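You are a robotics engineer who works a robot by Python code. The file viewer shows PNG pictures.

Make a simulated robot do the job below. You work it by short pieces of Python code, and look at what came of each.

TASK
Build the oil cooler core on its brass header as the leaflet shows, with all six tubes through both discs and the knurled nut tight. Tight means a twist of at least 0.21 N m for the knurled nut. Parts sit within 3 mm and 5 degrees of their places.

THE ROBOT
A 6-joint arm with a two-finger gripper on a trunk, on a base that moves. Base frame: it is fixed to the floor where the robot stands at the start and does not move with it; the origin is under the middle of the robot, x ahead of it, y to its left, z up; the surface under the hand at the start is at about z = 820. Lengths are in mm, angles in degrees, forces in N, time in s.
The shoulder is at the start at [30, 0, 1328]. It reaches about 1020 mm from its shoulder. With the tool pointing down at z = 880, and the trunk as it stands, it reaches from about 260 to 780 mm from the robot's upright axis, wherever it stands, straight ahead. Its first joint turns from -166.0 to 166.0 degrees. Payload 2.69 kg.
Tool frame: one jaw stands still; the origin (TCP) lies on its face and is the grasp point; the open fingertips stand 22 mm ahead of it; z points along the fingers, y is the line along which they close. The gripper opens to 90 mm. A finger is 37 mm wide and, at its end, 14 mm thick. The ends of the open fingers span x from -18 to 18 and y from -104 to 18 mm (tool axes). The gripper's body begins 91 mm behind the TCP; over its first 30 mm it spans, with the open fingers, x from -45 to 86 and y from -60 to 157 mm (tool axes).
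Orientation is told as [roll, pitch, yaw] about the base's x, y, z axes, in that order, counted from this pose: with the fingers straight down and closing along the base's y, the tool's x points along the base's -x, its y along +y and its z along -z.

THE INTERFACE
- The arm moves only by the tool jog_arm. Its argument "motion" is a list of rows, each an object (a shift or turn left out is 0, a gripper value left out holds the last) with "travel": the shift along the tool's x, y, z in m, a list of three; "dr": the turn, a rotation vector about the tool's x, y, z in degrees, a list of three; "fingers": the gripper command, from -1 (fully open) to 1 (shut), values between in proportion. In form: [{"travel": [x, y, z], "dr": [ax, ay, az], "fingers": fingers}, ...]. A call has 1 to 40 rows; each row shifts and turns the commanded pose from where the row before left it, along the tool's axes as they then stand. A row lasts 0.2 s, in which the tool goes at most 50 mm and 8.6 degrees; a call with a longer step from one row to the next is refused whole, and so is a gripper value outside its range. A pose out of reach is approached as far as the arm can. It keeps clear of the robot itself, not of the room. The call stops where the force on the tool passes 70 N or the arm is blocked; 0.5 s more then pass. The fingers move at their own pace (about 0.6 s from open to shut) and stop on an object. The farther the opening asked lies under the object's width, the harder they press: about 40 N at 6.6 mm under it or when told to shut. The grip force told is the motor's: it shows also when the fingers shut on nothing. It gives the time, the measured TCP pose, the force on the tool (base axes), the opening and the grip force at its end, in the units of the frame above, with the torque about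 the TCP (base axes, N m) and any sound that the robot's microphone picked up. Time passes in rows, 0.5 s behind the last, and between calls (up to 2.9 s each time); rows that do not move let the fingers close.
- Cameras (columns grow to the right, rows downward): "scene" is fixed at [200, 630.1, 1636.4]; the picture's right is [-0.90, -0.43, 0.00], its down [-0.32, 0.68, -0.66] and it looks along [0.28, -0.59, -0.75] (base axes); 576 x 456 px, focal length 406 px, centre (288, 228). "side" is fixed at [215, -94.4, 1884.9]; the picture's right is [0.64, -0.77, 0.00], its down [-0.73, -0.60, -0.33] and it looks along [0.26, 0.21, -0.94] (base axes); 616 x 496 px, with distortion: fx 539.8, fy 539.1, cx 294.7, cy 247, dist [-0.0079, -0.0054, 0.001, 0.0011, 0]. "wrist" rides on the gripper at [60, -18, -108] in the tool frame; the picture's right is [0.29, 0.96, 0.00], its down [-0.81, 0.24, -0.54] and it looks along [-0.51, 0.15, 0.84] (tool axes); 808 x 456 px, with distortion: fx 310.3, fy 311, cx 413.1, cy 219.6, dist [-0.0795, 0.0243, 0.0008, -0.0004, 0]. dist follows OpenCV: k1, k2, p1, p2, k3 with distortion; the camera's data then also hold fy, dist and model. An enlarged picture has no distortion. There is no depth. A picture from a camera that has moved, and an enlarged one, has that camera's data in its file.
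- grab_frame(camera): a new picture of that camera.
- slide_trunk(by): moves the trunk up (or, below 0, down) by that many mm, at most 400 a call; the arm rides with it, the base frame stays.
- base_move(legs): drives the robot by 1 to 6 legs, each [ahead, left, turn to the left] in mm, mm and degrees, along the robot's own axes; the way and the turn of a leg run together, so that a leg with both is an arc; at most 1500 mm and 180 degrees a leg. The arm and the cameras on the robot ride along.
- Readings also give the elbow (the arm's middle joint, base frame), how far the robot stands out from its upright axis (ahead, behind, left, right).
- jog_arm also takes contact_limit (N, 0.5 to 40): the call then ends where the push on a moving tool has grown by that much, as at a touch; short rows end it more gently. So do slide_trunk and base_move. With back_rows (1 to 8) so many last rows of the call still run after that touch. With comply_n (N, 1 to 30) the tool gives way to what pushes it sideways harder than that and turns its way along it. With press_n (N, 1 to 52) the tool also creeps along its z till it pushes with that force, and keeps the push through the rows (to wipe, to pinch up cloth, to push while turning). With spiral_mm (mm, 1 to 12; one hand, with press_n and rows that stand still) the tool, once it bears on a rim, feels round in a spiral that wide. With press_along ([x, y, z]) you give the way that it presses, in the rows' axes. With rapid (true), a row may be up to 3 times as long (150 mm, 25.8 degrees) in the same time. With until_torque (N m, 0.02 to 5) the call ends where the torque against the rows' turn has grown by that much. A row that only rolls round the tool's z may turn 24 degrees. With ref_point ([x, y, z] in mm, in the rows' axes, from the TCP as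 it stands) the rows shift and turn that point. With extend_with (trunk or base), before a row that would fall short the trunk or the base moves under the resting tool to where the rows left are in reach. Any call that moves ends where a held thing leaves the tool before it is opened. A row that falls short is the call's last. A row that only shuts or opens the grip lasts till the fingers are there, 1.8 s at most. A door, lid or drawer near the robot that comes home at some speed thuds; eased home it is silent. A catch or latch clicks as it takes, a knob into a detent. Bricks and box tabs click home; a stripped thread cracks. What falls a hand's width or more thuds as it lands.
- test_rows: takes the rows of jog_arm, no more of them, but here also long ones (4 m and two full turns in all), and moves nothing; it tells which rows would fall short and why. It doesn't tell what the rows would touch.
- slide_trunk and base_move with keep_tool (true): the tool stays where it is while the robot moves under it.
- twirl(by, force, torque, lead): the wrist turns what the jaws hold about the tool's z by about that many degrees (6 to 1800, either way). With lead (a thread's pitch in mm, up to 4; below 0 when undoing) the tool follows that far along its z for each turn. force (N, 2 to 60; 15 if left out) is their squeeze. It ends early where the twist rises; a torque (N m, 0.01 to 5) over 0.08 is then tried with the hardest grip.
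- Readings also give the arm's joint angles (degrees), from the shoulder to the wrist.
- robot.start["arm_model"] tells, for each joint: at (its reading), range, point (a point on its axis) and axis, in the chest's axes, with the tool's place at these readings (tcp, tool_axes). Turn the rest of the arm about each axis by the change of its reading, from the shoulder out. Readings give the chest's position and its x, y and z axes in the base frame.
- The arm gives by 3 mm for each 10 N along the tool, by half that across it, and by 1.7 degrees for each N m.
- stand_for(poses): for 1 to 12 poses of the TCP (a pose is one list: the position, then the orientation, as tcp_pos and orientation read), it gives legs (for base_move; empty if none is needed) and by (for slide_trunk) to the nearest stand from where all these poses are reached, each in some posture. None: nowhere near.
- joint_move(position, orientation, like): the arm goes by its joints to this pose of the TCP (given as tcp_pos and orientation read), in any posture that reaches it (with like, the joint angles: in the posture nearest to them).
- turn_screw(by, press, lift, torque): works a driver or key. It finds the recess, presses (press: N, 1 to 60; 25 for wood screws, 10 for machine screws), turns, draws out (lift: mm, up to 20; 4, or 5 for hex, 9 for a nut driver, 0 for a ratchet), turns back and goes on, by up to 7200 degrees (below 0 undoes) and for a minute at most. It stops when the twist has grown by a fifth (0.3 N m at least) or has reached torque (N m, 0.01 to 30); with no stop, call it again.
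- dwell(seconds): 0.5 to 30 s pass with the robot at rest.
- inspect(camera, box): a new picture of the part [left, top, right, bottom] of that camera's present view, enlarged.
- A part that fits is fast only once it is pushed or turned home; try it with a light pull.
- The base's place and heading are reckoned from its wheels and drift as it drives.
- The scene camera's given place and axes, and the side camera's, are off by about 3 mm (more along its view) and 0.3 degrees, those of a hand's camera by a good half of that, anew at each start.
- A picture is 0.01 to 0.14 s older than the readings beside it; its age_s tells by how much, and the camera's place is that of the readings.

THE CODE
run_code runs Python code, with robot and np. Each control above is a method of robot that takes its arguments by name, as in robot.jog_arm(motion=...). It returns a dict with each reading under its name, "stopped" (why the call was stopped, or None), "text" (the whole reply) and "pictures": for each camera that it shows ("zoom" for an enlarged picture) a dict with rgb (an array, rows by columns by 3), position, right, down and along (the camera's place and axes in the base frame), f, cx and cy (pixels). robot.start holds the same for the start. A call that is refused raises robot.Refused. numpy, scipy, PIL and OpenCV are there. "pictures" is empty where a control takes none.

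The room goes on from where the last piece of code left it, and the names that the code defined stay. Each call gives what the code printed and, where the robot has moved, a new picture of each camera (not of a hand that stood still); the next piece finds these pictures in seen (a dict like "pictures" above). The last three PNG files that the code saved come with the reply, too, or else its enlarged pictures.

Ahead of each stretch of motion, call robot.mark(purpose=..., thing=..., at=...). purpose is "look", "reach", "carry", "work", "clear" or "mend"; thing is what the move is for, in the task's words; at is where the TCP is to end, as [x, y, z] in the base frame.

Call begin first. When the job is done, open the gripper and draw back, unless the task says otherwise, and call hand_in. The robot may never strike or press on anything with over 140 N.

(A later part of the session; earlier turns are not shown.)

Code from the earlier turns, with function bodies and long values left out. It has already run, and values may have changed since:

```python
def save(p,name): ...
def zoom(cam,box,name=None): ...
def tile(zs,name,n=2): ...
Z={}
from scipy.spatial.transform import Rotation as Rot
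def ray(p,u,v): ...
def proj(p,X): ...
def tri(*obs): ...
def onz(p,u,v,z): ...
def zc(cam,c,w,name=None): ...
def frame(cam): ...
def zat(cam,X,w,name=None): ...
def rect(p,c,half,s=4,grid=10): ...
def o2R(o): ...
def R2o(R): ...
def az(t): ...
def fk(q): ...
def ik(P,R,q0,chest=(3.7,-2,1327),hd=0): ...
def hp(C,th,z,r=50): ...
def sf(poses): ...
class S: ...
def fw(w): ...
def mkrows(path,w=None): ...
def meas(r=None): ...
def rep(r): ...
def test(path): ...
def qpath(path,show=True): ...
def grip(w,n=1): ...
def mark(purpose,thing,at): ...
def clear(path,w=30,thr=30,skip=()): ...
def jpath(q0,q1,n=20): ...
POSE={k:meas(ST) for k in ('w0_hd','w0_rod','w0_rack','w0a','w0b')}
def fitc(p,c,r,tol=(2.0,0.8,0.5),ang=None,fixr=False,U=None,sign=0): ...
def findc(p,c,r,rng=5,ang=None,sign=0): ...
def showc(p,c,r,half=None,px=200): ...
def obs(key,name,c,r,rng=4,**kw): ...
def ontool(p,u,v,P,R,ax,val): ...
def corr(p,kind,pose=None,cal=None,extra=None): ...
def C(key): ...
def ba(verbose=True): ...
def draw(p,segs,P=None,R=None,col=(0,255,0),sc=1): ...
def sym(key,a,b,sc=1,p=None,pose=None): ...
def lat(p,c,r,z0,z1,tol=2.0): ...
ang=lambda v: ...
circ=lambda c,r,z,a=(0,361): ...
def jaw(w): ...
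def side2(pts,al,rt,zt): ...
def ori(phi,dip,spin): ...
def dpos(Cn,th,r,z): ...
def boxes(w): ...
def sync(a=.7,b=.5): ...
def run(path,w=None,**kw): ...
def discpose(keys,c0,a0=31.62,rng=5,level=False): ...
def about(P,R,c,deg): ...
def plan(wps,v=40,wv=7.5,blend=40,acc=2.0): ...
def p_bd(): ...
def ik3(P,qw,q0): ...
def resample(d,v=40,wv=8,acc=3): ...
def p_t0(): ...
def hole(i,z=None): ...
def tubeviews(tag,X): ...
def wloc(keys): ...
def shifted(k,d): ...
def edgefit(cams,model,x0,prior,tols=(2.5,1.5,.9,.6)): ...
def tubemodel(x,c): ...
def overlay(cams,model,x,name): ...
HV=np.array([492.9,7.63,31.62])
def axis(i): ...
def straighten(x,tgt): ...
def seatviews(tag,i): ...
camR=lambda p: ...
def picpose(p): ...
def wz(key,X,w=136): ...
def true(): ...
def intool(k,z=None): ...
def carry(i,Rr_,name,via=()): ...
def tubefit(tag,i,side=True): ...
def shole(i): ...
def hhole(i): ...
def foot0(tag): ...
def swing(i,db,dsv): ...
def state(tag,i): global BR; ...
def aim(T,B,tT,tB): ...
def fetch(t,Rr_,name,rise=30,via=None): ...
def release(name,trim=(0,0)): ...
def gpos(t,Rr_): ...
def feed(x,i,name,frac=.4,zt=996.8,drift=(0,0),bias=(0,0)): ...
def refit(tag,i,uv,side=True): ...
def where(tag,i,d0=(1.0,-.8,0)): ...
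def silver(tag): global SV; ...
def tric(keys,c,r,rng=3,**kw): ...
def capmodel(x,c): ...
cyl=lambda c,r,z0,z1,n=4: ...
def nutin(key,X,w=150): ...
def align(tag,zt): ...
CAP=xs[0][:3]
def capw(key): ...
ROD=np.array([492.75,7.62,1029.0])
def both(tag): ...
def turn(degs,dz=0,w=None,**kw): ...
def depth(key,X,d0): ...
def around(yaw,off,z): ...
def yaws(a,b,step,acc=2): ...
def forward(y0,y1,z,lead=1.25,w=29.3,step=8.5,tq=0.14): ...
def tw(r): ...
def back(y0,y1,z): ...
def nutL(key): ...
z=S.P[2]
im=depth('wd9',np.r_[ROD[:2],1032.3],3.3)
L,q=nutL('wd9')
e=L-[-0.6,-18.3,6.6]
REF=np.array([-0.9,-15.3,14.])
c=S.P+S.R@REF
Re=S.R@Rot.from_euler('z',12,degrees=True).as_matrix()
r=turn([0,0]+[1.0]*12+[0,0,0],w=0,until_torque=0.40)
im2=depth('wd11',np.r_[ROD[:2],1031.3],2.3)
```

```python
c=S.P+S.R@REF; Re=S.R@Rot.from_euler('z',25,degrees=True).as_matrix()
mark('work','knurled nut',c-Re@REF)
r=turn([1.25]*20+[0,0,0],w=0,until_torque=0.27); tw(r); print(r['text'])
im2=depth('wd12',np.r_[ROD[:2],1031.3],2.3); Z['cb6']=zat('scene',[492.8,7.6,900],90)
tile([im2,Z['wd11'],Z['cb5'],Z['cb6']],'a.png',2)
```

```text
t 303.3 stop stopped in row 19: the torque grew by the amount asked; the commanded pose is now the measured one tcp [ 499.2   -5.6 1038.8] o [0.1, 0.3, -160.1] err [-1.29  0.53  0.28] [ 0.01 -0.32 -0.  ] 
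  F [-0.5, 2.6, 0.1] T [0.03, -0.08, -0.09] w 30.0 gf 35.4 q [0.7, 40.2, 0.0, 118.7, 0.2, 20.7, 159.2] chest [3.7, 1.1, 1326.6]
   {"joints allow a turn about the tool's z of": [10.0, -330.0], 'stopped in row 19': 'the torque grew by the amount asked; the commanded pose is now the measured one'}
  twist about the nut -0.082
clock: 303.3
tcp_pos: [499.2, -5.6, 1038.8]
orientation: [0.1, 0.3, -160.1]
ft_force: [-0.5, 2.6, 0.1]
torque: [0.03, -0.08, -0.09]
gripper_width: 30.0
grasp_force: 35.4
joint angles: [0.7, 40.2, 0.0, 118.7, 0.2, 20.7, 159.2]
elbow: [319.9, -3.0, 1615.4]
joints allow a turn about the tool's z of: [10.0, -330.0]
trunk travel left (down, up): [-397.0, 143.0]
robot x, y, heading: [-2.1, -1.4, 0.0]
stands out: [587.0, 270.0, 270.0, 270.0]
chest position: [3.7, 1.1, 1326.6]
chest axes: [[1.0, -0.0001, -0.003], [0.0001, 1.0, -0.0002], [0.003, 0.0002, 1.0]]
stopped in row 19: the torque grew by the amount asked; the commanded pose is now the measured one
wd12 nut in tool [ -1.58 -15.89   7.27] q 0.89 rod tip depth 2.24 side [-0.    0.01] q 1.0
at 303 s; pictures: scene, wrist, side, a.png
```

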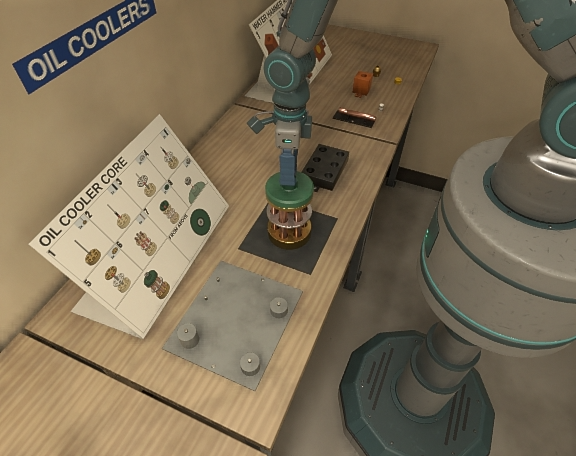

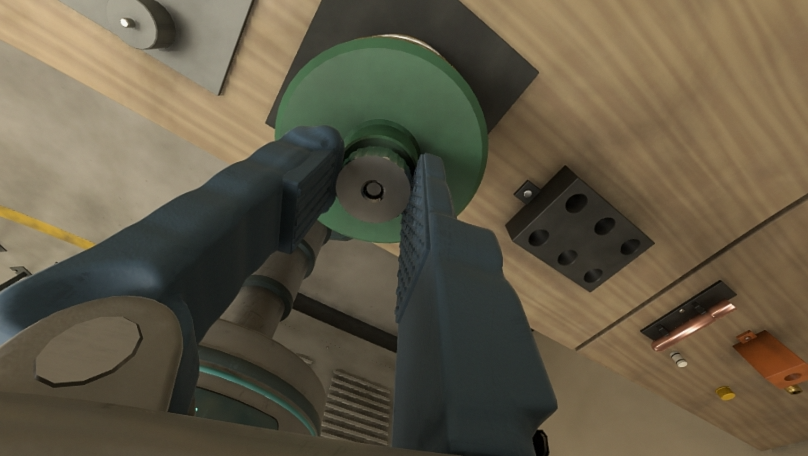

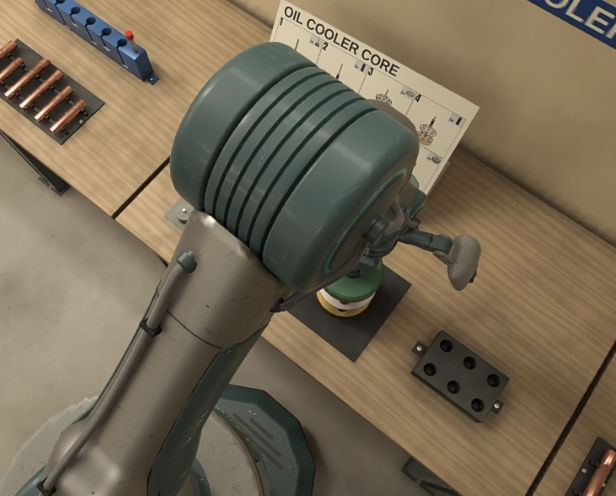

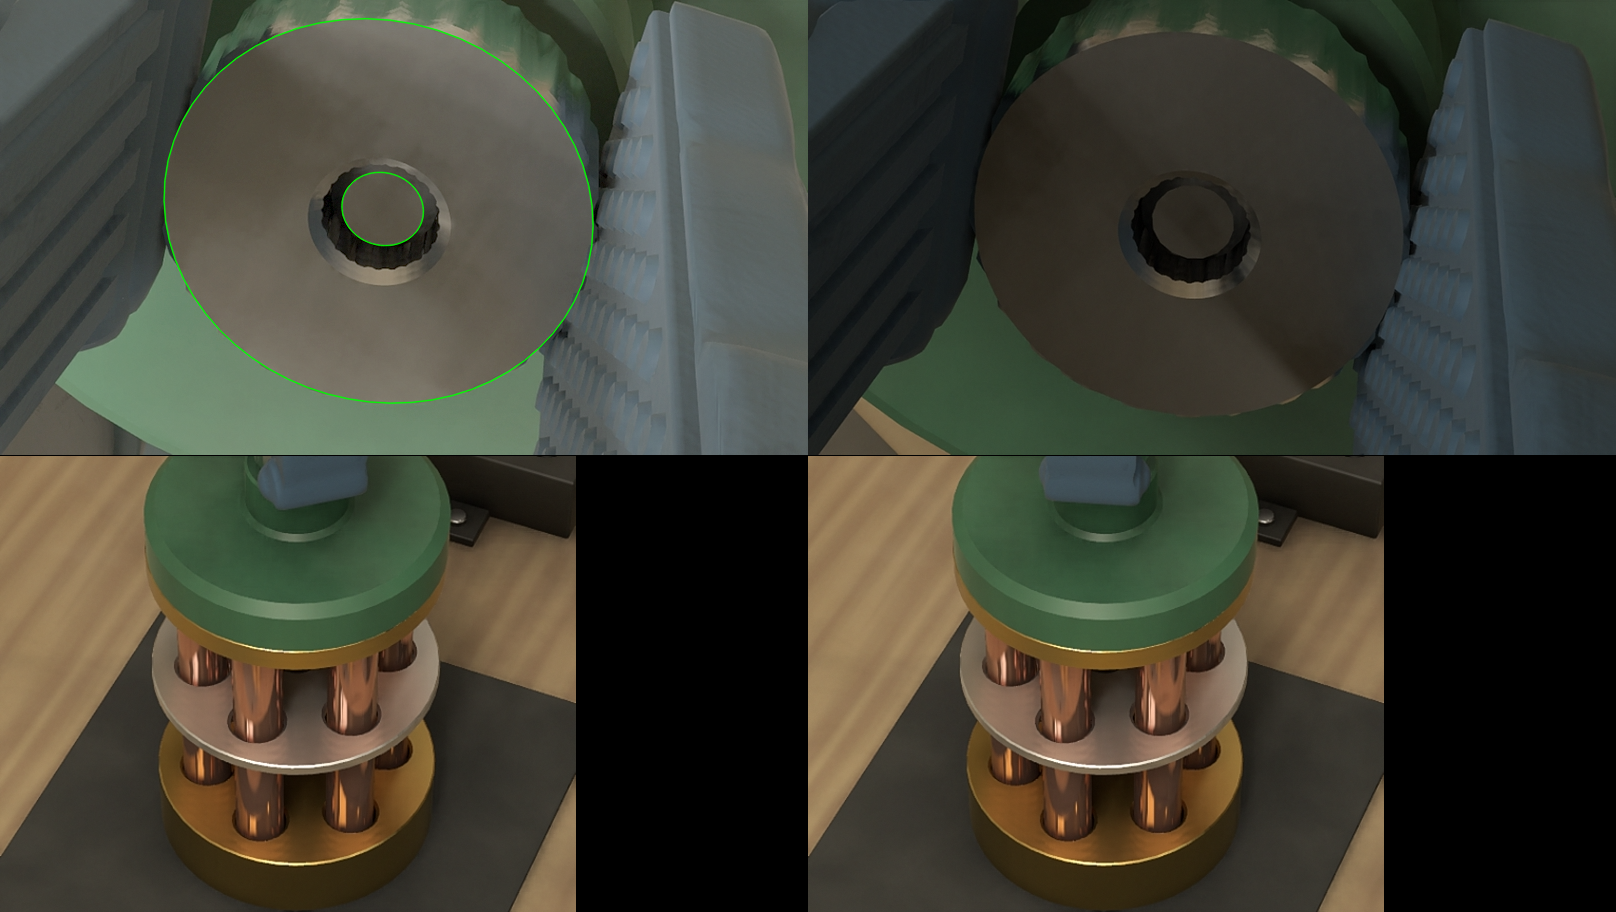

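```python
S.P,S.R=meas(r); c=S.P+S.R@REF; Re=S.R@Rot.from_euler('z',5,degrees=True).as_matrix()
print(robot.test_rows(motion=[{'travel':[0,0,0],'dr':[0,0,5.5]}])['text'])
mark('work','knurled nut',c-Re@REF)
r=turn([1.0]*5,w=0,until_torque=0.56); tw(r); print(r['text'])
Z['cb7']=zat('scene',[492.8,7.6,900],90); im2=depth('wd13',np.r_[ROD[:2],1031.3],2.3)
tile([im2,Z['wd12'],Z['cb6'],Z['cb7']],'a.png',2)
```

```text
every row is in reach
t 305.4 stop None tcp [ 498.6   -5.8 1036.4] o [0.2, 0.3, -164.0] err [ 0.65  0.27 -2.39] [-0.12 -0.03  1.1 ] 
  F [-0.5, -0.1, 0.1] T [-0.04, 0.07, 0.39] w 30.0 gf 35.0 q [0.6, 40.1, 0.0, 118.8, -0.4, 20.6, 163.7] chest [3.6, 0.6, 1326.7]
   {"joints allow a turn about the tool's z of": [10.0, -330.0]}
  twist about the nut 0.382
clock: 305.4
tcp_pos: [498.6, -5.8, 1036.4]
orientation: [0.2, 0.3, -164.0]
ft_force: [-0.5, -0.1, 0.1]
torque: [-0.04, 0.07, 0.39]
gripper_width: 30.0
grasp_force: 35.0
joint angles: [0.6, 40.1, 0.0, 118.8, -0.4, 20.6, 163.7]
elbow: [321.5, -4.4, 1613.9]
joints allow a turn about the tool's z of: [10.0, -330.0]
trunk travel left (down, up): [-397.0, 143.0]
robot x, y, heading: [-2.1, -1.4, 0.0]
stands out: [578.0, 270.0, 270.0, 270.0]
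chest position: [3.6, 0.6, 1326.7]
chest axes: [[1.0, -0.0001, -0.003], [0.0001, 1.0, 0.0002], [0.003, -0.0002, 1.0]]
wd13 nut in tool [ -1.82 -15.89   7.3 ] q 0.89 rod tip depth 2.22 side [-0.    0.01] q 1.0
at 305 s; pictures: scene, wrist, side, a.png
```

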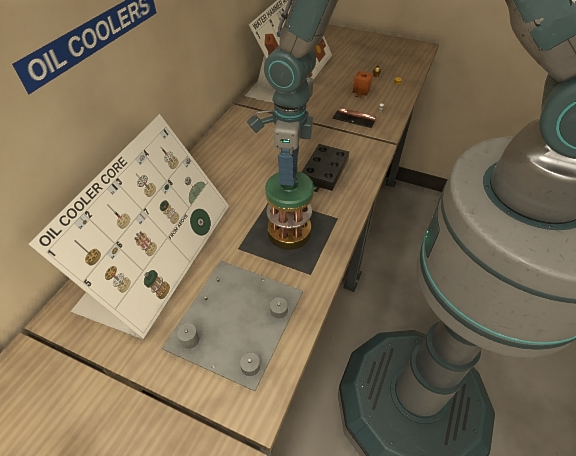

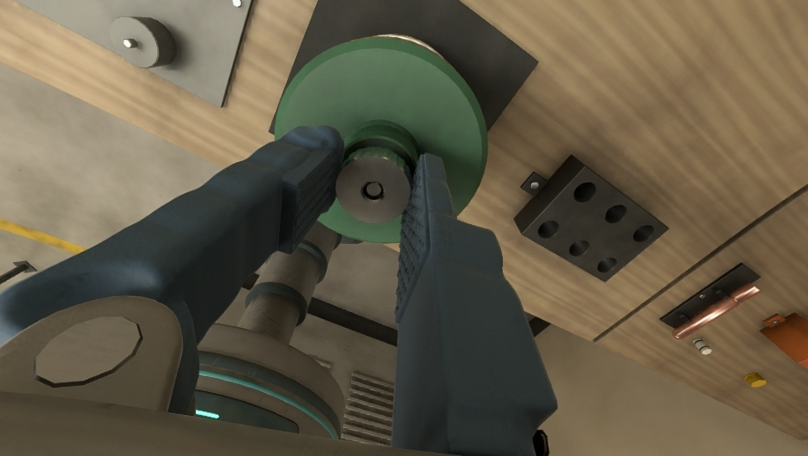

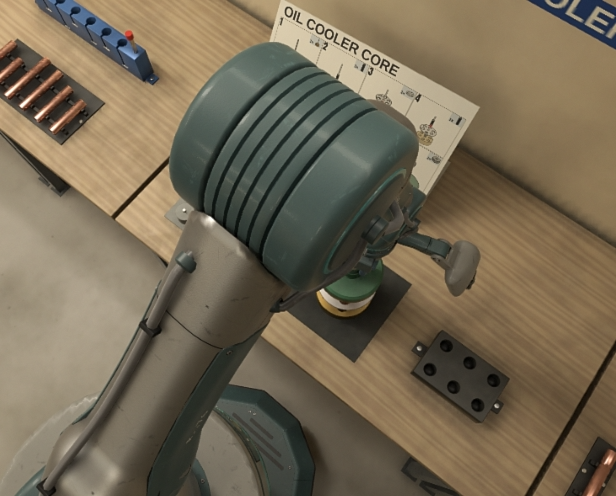

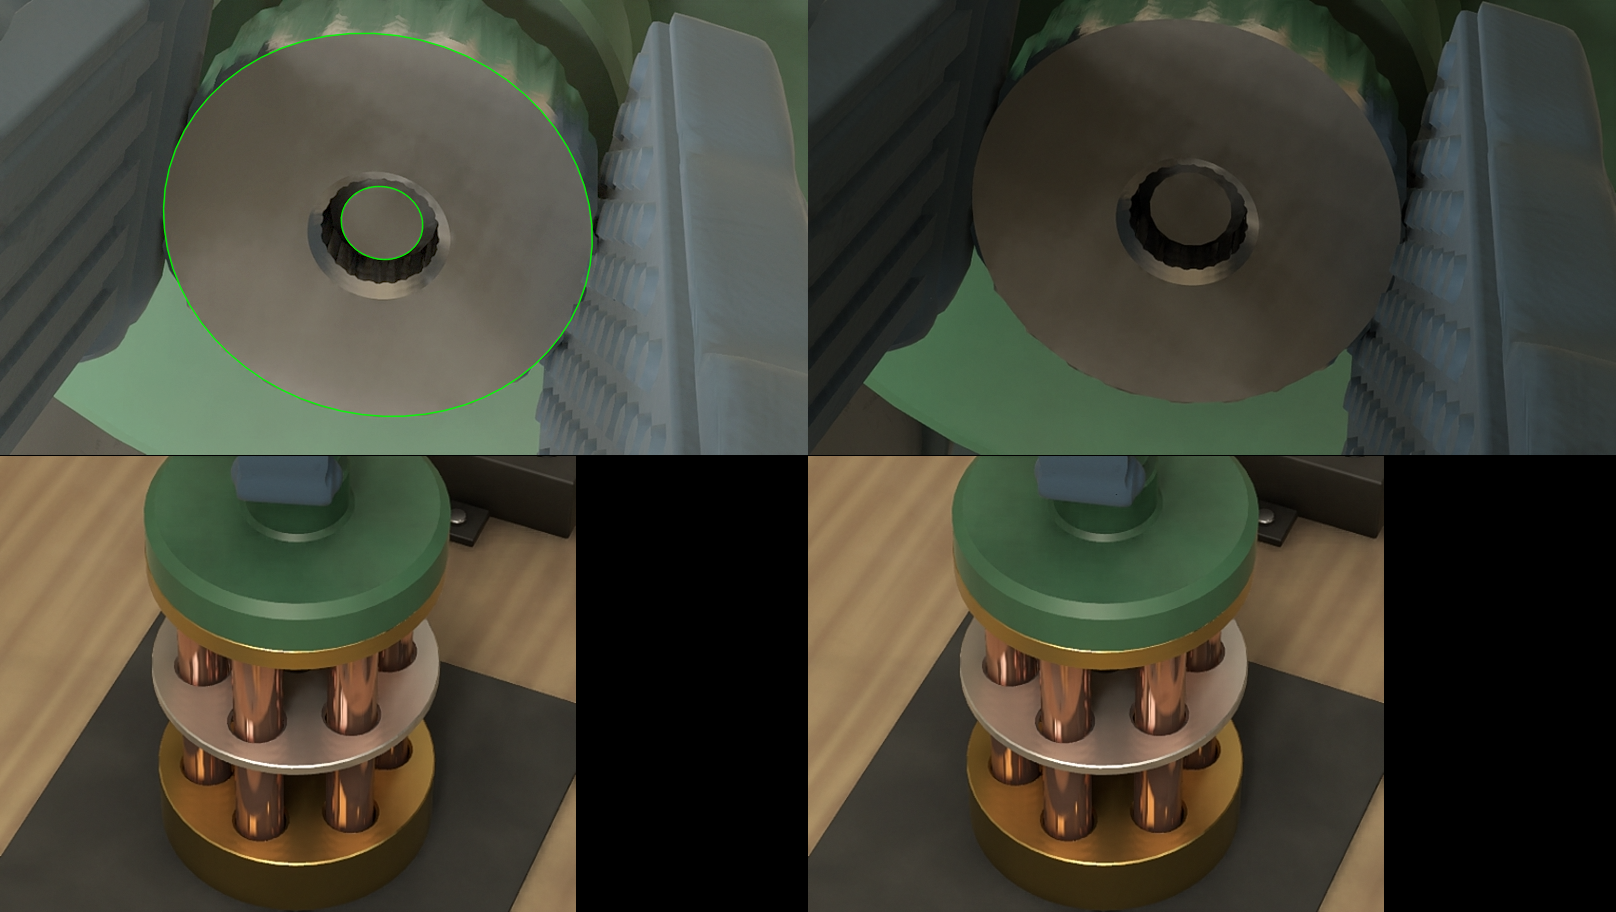

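```python
P0=S.P+S.R[:,1]*3.0; E=np.array([440,-170,1170.])
sv=(S.P,S.R); S.P=P0
pa=plan([(np.r_[P0[:2],1130],S.R),(E,o2R([0,0,-135]))],blend=[50])
S.P,S.R=sv
pa=[(S.P,S.R),(P0,S.R)]+pa; test(pa)
mark('clear','knurled nut',E)
r=run(pa,48); print(r['text'])
Z['cf']=zat('scene',[492.8,7.6,930],120); Z['sf']=zat('side',[492.8,7.6,960],110); Z['cf2']=zat('scene',[492.8,7.6,1005],60); Z['sf2']=zat('side',[492.8,7.6,1005],90)
print('nut',tric(['cf2','sf2'],np.r_[ROD[:2],1031.3],5.17,2))
print('cap',edgefit([C('cf2'),C('sf2')],capmodel,np.r_[CAP+[.4,0,0],0,0],np.array([0,0,0,1,1.])))
tile([Z['cf'],Z['sf'],Z['cf2'],Z['sf2']],'a.png',2)
```

```text
11 rows; max 36.25195158647824 6.200114532801459
every row is in reach
t 308.8 stop None tcp [ 439.8 -169.1 1169.8] o [0.2, 0.2, -134.7] err [-0.2  0.9 -0.2] [ 0.   -0.28  0.3 ] 
  F [0.2, 0.0, 0.8] T [-0.01, -0.01, 0.03] w 48.2 gf 0.1 q [22.7, 22.0, 0.0, 122.4, 0.3, 35.3, 111.8] chest [2.8, -1.2, 1328.0]
   {"joints allow a turn about the tool's z of": [60.0, -280.0]}
clock: 308.8
tcp_pos: [439.8, -169.1, 1169.8]
orientation: [0.2, 0.2, -134.7]
ft_force: [0.2, 0.0, 0.8]
torque: [-0.01, -0.01, 0.03]
gripper_width: 48.2
grasp_force: 0.1
joint angles: [22.7, 22.0, 0.0, 122.4, 0.3, 35.3, 111.8]
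elbow: [206.9, -75.2, 1689.6]
joints allow a turn about the tool's z of: [60.0, -280.0]
trunk travel left (down, up): [-397.0, 143.0]
robot x, y, heading: [-2.1, -1.4, 0.0]
stands out: [583.0, 270.0, 270.0, 313.0]
chest position: [2.8, -1.2, 1328.0]
chest axes: [[1.0, -0.0001, -0.0025], [0.0001, 1.0, 0.0008], [0.0025, -0.0008, 1.0]]
   cf2 [ 492.81    7.78 1031.3 ] 5.07 0.82
   sf2 [ 492.73    7.6  1031.3 ] 5.16 0.98
nut (array([ 492.79,    7.67, 1031.16]), [0.05, 0.05])
cap (array([492.6 ,   7.5 , 975.06,  -0.03,  -0.15]), np.float64(0.7117903930131004))
at 309 s; pictures: scene, wrist, side, a.png
```

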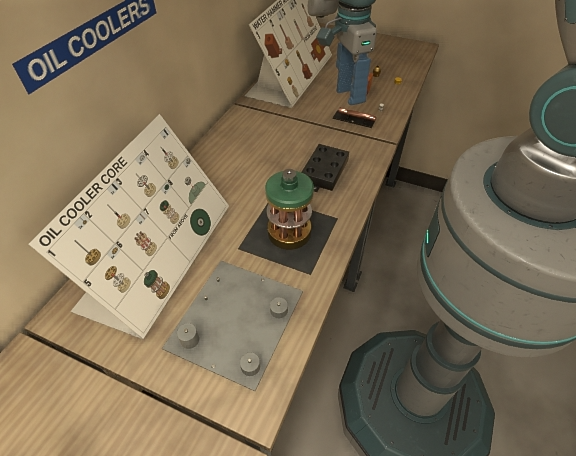

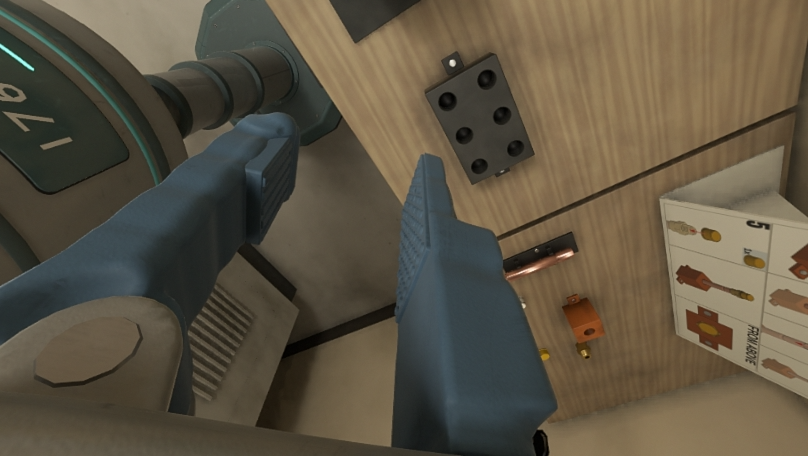

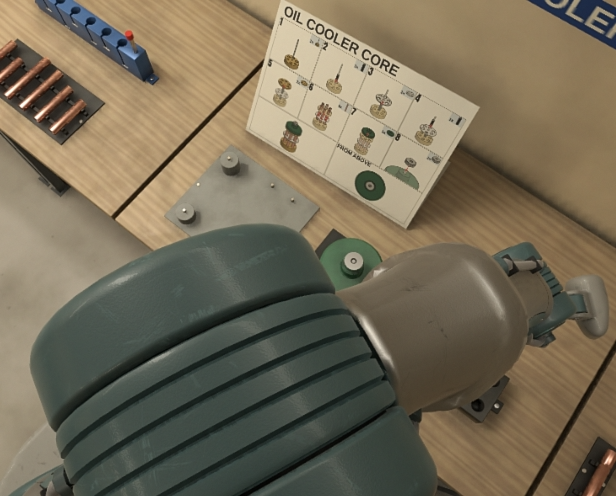

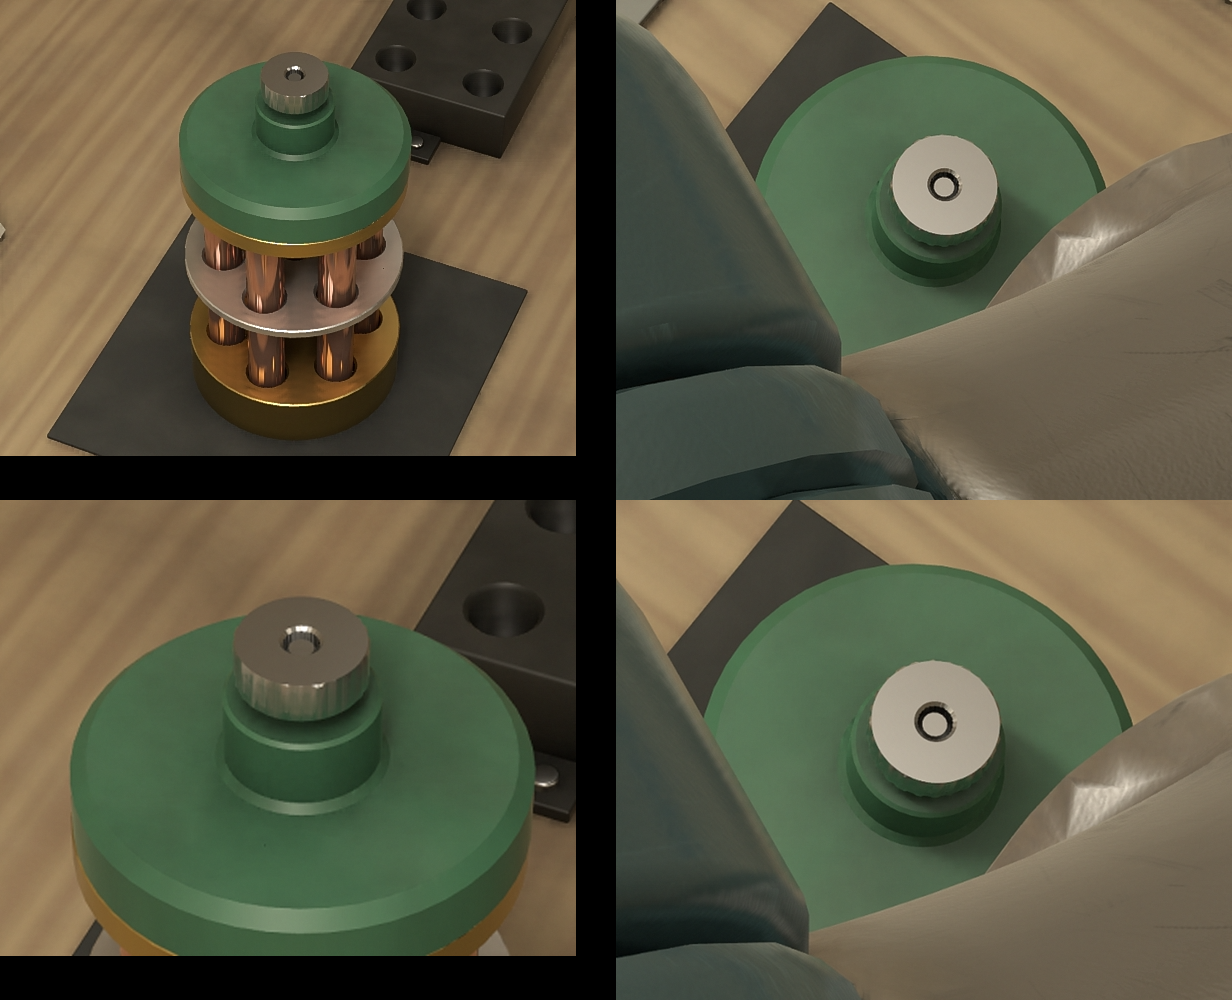

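```python
Z['c_finm']=zat('scene',[492.8,7.6,890],70); p=C('c_finm')
for nm,z in (('silver',912.37),('header',854.1)):
    f=fitc(p,np.r_[HV[:2],z],55.2,(1.5,.8,.5),ang=(30,200)); print(nm,f)
    for j in (1,2):
        X=np.r_[HV[:2],z]+36.06*az(HV[2]+60*j); g=fitc(p,X,11.4,(1,.6,.4),ang=(20,210),fixr=True); print('  hole',j,g[0]-X,g[2])
Z['sl']=zc('side',(291,135),50)
tile([p,Z['cf'],Z['sl']],'a.png',3)
```

```text
silver (array([493.03,   8.07, 912.37]), np.float64(56.17172047245715), 0.7719298245614035)
  hole 1 [0.85 0.02 0.  ] 1.0
  hole 2 [0.58 0.5  0.  ] 1.0
header (array([492.83,   8.19, 854.1 ]), np.float64(55.82428308851251), 0.9824561403508771)
  hole 1 [ 0.14 -0.18  0.  ] 1.0
  hole 2 [ 0.12 -0.08  0.  ] 1.0
at 309 s; pictures: a.png
```

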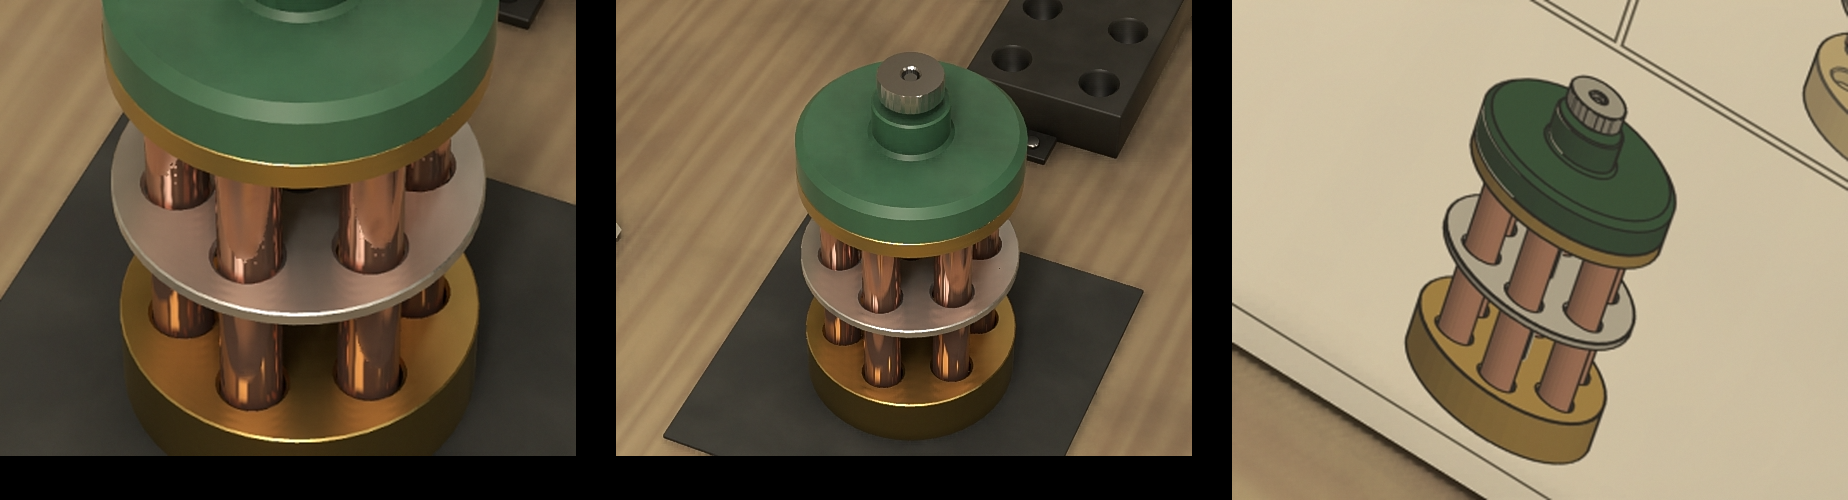

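Request:
hand_in()

```text
Handed in.
```

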